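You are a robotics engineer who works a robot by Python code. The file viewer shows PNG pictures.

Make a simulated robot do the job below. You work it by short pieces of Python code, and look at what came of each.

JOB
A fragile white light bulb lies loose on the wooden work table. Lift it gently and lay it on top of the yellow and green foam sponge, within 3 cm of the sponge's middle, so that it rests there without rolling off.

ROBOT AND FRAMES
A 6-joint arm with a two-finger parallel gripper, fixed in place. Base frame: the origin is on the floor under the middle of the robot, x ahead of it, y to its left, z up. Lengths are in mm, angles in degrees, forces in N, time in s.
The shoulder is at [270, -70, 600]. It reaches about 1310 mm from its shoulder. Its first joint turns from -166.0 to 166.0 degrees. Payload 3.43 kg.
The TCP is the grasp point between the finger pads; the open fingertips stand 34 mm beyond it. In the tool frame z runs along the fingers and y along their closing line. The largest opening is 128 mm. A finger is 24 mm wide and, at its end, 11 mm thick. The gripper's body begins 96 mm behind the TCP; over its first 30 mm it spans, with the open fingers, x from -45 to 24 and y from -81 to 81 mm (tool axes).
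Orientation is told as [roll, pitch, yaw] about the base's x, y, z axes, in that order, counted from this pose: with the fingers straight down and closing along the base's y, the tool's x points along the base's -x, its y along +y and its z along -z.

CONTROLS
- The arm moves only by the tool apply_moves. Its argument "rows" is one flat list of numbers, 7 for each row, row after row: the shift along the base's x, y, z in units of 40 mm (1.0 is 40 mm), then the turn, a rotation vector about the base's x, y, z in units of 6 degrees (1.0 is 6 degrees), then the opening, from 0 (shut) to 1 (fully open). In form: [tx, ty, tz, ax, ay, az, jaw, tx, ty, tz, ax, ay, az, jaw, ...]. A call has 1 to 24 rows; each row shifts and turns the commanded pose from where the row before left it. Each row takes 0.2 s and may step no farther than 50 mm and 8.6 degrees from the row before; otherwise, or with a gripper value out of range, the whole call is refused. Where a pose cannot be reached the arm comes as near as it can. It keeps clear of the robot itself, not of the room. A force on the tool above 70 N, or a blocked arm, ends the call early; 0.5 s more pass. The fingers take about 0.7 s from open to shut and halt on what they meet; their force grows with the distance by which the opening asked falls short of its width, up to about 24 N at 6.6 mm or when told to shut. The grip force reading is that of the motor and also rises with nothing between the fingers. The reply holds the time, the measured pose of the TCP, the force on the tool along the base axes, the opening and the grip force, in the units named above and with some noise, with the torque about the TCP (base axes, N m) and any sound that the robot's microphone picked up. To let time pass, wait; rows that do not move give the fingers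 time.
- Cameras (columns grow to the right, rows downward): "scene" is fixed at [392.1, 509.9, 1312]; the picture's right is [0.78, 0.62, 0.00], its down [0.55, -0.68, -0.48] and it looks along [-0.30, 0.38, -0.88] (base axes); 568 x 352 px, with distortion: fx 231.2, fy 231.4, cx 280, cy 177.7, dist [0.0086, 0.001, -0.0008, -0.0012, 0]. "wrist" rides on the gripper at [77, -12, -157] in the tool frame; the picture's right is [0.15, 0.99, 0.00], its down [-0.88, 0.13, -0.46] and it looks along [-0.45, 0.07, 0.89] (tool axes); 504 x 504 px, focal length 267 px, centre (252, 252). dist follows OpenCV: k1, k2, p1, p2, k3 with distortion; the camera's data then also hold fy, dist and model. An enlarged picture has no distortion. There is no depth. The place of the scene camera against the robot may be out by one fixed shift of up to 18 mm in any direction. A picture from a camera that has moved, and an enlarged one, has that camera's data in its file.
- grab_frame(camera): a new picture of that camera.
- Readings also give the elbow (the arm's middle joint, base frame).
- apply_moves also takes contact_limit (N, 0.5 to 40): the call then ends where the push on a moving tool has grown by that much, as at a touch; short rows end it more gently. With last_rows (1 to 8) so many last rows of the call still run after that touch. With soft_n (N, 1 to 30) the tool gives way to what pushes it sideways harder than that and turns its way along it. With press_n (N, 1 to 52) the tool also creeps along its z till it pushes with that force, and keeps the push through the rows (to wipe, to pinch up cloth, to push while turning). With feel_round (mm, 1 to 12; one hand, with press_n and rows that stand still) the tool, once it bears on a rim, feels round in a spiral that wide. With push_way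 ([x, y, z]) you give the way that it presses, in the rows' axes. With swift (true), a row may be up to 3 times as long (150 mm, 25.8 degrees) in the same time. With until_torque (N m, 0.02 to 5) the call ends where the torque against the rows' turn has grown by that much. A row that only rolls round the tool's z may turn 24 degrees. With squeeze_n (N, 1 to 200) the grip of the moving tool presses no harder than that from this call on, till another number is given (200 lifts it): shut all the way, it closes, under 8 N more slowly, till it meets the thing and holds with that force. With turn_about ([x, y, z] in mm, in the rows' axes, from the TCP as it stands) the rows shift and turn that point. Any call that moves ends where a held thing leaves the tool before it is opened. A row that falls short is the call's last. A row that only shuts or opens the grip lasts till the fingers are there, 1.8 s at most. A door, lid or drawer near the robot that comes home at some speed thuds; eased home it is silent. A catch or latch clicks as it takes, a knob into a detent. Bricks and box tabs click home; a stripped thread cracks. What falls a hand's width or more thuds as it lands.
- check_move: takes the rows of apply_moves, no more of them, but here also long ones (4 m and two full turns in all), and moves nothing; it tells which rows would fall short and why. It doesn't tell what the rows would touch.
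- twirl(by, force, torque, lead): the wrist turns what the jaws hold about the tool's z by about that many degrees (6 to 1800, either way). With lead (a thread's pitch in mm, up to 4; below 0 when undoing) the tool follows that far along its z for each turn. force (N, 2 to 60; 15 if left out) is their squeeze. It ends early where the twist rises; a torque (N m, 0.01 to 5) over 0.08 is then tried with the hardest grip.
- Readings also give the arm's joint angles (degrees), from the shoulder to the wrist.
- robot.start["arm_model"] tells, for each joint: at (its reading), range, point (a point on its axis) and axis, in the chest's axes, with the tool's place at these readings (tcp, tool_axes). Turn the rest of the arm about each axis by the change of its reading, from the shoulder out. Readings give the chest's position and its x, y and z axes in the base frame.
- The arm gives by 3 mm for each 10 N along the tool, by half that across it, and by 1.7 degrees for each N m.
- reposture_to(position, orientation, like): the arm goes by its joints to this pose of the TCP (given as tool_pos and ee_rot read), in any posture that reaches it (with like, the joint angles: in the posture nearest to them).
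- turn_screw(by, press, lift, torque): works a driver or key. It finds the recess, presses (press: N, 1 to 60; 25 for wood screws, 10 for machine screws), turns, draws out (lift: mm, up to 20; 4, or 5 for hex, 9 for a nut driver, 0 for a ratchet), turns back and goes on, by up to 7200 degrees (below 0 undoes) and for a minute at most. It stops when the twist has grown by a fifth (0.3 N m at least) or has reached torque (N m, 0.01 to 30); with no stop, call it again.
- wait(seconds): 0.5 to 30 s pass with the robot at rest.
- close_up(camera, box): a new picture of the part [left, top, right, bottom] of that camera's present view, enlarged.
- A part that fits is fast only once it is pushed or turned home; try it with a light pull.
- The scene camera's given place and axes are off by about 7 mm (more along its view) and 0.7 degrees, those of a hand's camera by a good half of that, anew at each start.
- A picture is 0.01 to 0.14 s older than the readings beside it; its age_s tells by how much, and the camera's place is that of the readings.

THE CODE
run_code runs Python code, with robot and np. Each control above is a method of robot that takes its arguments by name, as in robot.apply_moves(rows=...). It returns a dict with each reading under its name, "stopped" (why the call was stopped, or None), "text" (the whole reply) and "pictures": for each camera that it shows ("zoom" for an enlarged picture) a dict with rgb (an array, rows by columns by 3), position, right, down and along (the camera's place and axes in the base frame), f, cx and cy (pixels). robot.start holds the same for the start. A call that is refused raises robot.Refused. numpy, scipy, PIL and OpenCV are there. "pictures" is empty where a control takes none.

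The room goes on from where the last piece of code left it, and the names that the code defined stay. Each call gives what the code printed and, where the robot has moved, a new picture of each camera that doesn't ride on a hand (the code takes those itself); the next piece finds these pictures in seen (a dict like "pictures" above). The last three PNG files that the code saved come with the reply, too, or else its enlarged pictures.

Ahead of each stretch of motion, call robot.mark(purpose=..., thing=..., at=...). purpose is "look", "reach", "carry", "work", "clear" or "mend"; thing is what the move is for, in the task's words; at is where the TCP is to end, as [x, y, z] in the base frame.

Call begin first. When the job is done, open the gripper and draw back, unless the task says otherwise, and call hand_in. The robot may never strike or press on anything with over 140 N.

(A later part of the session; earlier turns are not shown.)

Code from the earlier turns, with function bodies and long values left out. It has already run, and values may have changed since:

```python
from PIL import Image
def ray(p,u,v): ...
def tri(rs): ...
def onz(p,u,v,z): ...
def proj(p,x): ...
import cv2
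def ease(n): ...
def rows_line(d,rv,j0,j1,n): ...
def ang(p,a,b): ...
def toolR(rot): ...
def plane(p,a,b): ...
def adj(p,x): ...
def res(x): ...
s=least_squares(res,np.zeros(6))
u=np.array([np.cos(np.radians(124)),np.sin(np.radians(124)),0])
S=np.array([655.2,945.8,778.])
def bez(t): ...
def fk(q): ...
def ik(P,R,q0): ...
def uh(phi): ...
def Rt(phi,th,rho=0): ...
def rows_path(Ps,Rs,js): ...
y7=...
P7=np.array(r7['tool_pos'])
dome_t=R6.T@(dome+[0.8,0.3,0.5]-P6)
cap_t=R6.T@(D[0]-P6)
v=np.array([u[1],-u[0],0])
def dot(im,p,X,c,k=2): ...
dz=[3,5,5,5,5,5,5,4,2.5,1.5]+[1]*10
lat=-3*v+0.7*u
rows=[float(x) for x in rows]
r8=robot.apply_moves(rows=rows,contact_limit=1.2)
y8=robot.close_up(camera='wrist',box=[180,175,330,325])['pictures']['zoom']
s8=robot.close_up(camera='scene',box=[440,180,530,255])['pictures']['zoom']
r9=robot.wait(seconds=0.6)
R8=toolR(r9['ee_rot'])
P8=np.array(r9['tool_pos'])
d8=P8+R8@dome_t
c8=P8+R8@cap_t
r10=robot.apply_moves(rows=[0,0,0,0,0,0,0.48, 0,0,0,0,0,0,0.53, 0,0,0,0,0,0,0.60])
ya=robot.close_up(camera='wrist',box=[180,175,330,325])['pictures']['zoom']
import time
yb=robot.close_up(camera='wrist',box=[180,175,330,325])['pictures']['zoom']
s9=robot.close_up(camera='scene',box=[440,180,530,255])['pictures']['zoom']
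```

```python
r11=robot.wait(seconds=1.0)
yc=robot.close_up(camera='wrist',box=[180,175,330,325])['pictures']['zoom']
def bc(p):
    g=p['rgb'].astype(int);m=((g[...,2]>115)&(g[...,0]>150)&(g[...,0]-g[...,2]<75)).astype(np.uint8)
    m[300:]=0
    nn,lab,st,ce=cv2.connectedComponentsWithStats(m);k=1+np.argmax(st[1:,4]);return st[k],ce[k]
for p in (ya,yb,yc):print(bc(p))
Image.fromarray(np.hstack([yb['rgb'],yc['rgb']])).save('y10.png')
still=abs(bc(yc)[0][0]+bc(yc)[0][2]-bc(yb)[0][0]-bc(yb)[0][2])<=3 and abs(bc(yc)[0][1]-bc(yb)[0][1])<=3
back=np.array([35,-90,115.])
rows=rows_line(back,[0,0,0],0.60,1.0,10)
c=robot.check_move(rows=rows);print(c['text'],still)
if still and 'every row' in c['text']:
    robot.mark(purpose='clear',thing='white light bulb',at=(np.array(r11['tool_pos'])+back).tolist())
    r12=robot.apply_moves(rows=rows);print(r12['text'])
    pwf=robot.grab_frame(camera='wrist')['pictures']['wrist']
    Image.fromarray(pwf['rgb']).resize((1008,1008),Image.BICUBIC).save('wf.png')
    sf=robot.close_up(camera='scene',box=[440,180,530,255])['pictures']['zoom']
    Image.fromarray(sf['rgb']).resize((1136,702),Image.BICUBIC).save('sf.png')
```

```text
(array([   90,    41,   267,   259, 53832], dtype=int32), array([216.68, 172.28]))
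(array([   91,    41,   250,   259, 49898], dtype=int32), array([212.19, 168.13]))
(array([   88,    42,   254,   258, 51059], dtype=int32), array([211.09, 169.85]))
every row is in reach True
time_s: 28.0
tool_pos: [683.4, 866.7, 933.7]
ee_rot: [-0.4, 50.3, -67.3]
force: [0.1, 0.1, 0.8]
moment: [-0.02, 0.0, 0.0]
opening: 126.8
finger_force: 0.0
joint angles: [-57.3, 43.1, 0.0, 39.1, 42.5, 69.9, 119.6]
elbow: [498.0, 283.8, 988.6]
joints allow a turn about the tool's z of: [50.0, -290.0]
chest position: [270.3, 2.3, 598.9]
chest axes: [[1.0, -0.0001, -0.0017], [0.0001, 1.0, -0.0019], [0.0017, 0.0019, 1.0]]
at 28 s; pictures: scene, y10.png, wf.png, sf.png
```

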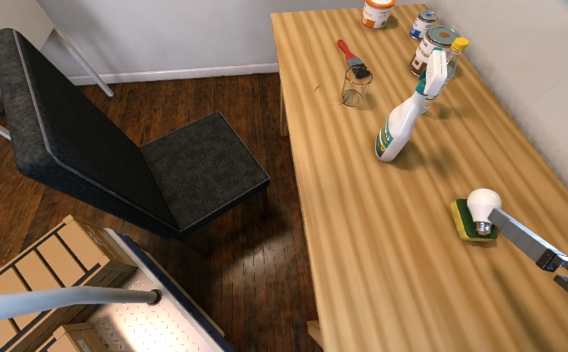

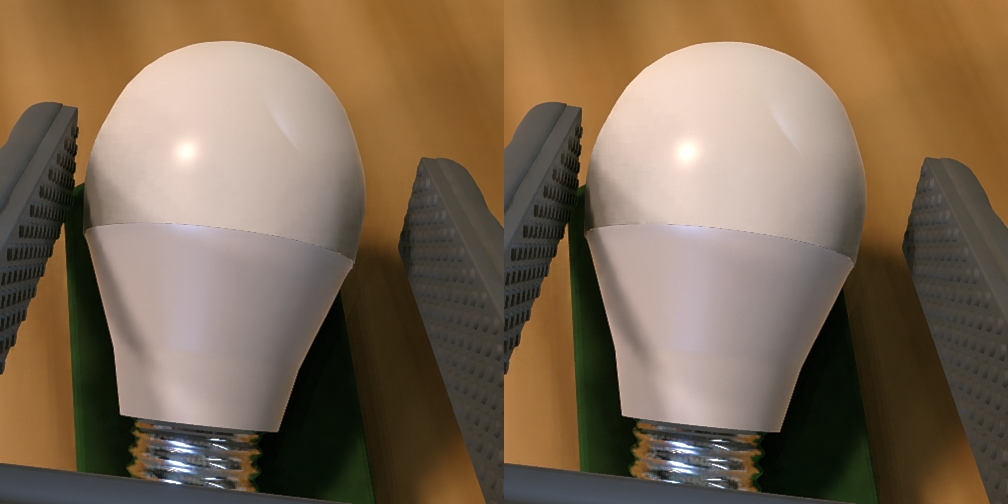

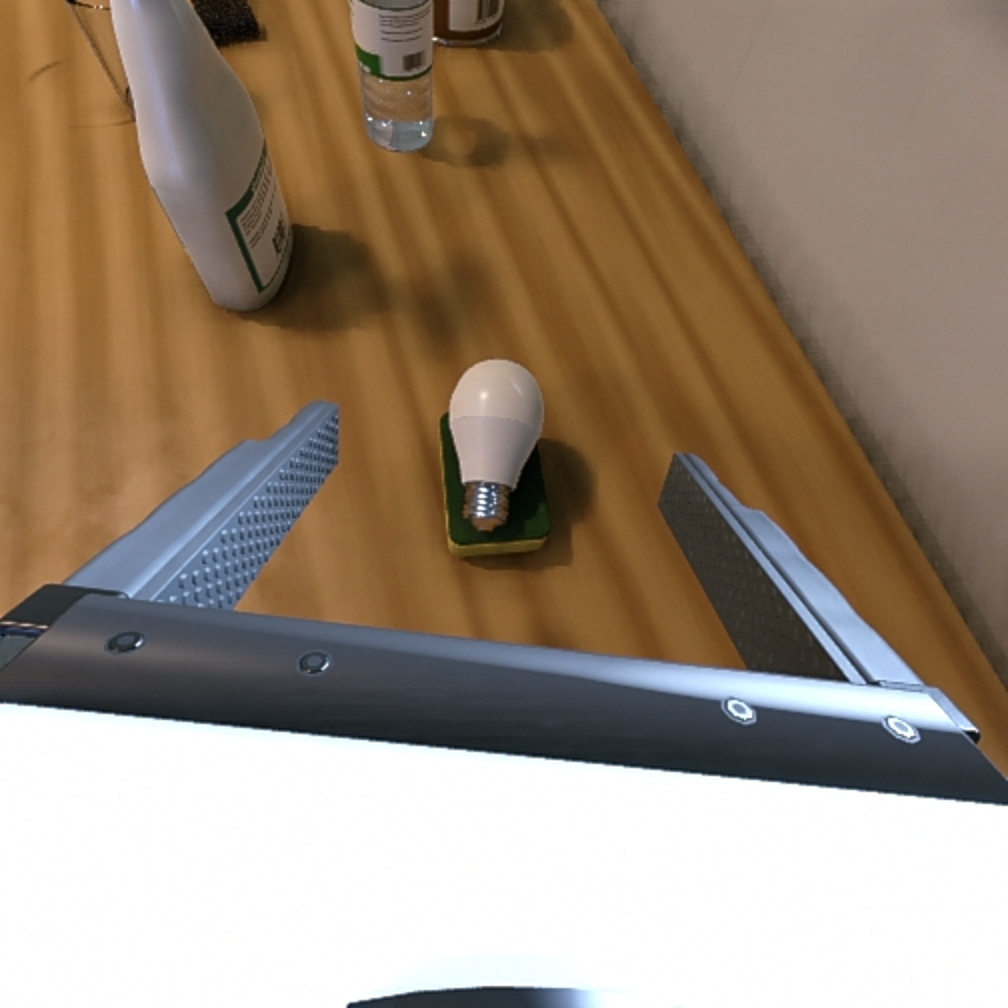

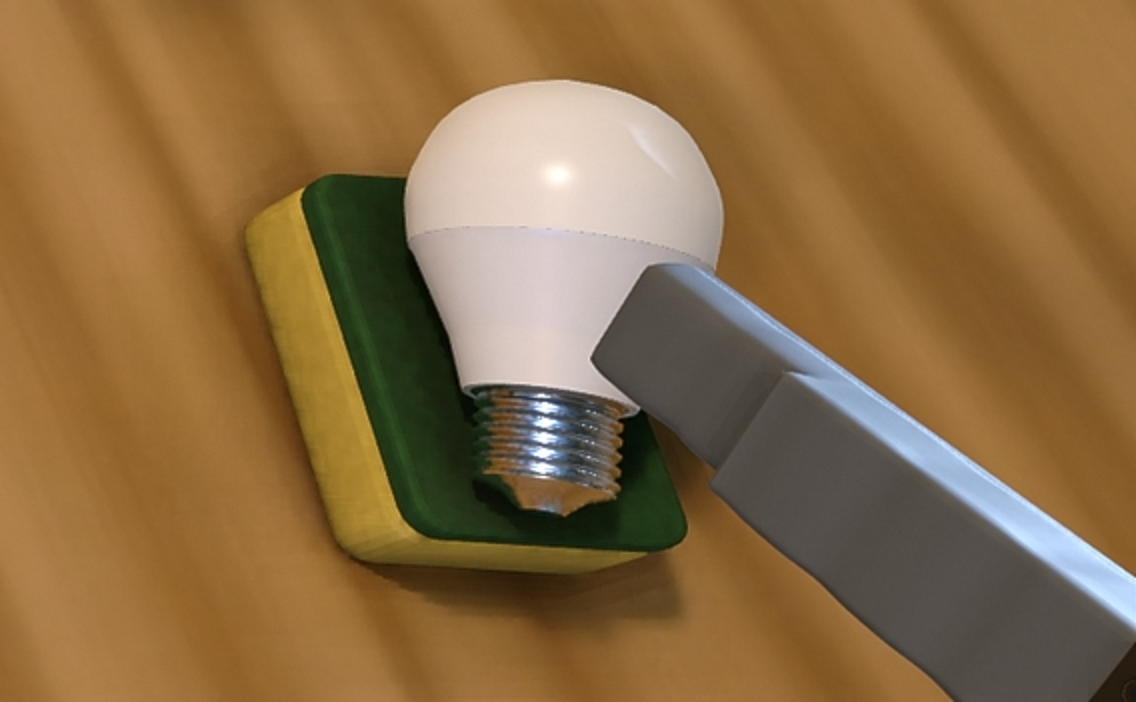

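```python
wa=robot.close_up(camera='wrist',box=[195,175,305,285])['pictures']['zoom']
robot.wait(seconds=4)
wb=robot.close_up(camera='wrist',box=[195,175,305,285])['pictures']['zoom']
sg=robot.close_up(camera='scene',box=[440,180,530,255])['pictures']['zoom']
Image.fromarray(np.hstack([wa['rgb'],wb['rgb']])).save('wab.png')
Image.fromarray(sg['rgb']).resize((1136,702),Image.BICUBIC).save('sg.png')
def sh(a,b,box):
    l,t,r_,bt=box
    A_=cv2.cvtColor(a['rgb'],cv2.COLOR_RGB2GRAY)[t:bt,l:r_].astype(np.float32);B_=cv2.cvtColor(b['rgb'],cv2.COLOR_RGB2GRAY)[t:bt,l:r_].astype(np.float32)
    W=np.eye(2,3,dtype=np.float32);cv2.findTransformECC(A_,B_,W,cv2.MOTION_TRANSLATION);return W[:,2]
print('shift px',sh(sf,sg,(190,30,380,125)),sh(wa,wb,(120,10,380,260)))
sga=adj(sg,s.x)
dm=tri([ray(sga,282,102),ray(pwf,248.3,203.5)]);tp=tri([ray(sga,281,254),ray(pwf,243,264)])
print(dm,tp)
a_=(dm[0]-tp[0]);a_/=np.linalg.norm(a_);mid=(tp[0]+dm[0]+a_*34)/2
for nm,X in (('globe',dm[0]),('tip',tp[0]),('middle',mid)):print(nm,round((X-S)@u,1),round((X-S)@v,1))
```

```text
shift px [-0.  0.] [0.29 0.3 ]
(array([638.91, 965.94, 817.5 ]), [2.1, 2.1], [705.9, 328.8]) (array([669.32, 901.37, 799.19]), [1.9, 1.9], [691.2, 313.2])
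globe 25.8 -2.2
tip -44.7 -13.1
middle 6.8 -5.2
at 32 s; pictures: scene, wab.png, sg.png
```

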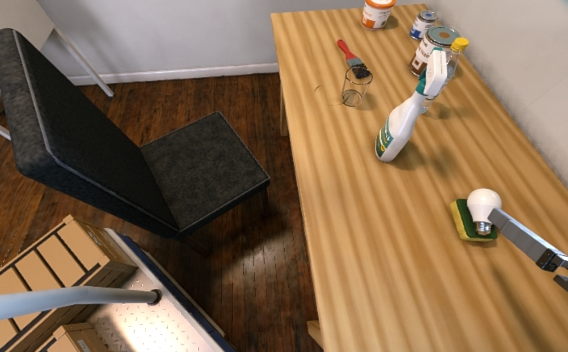

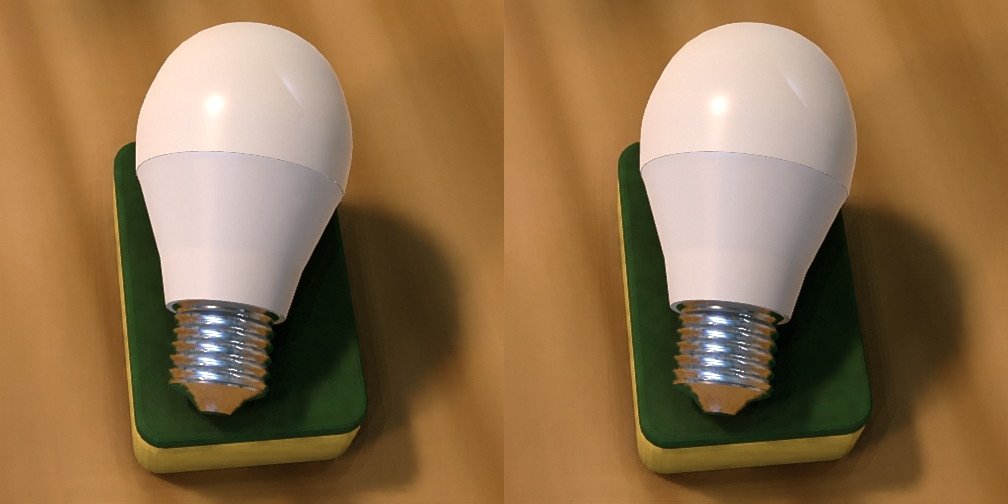

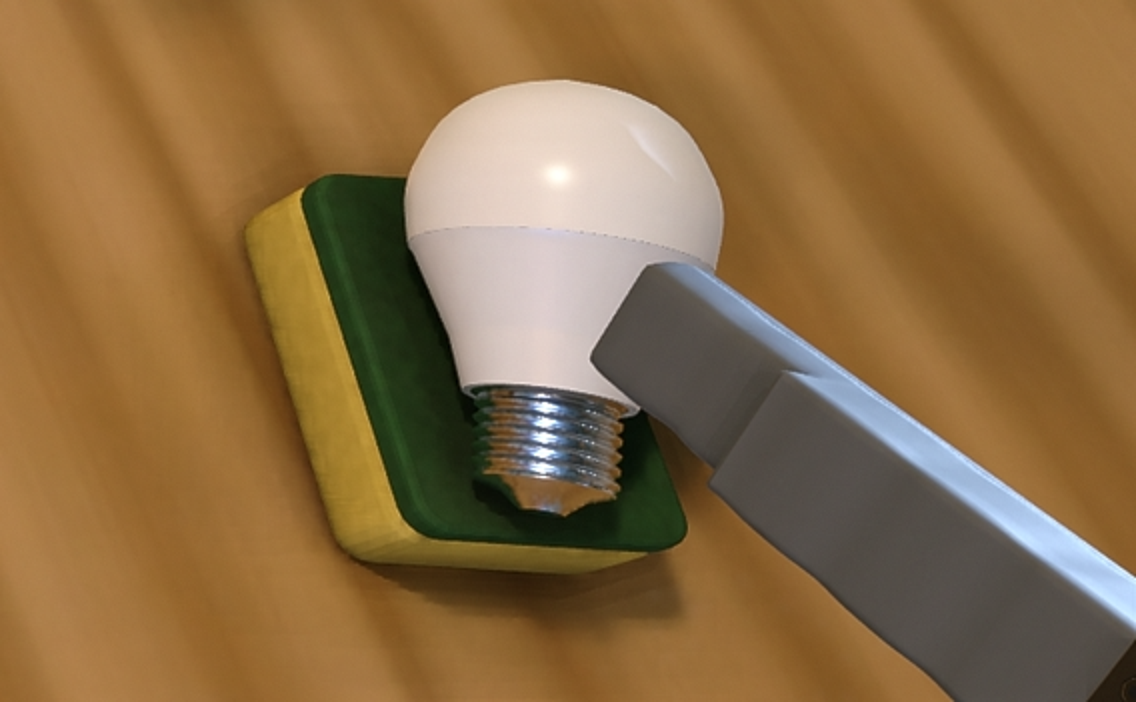

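Request:
hand_in()

```text
Handed in.
```

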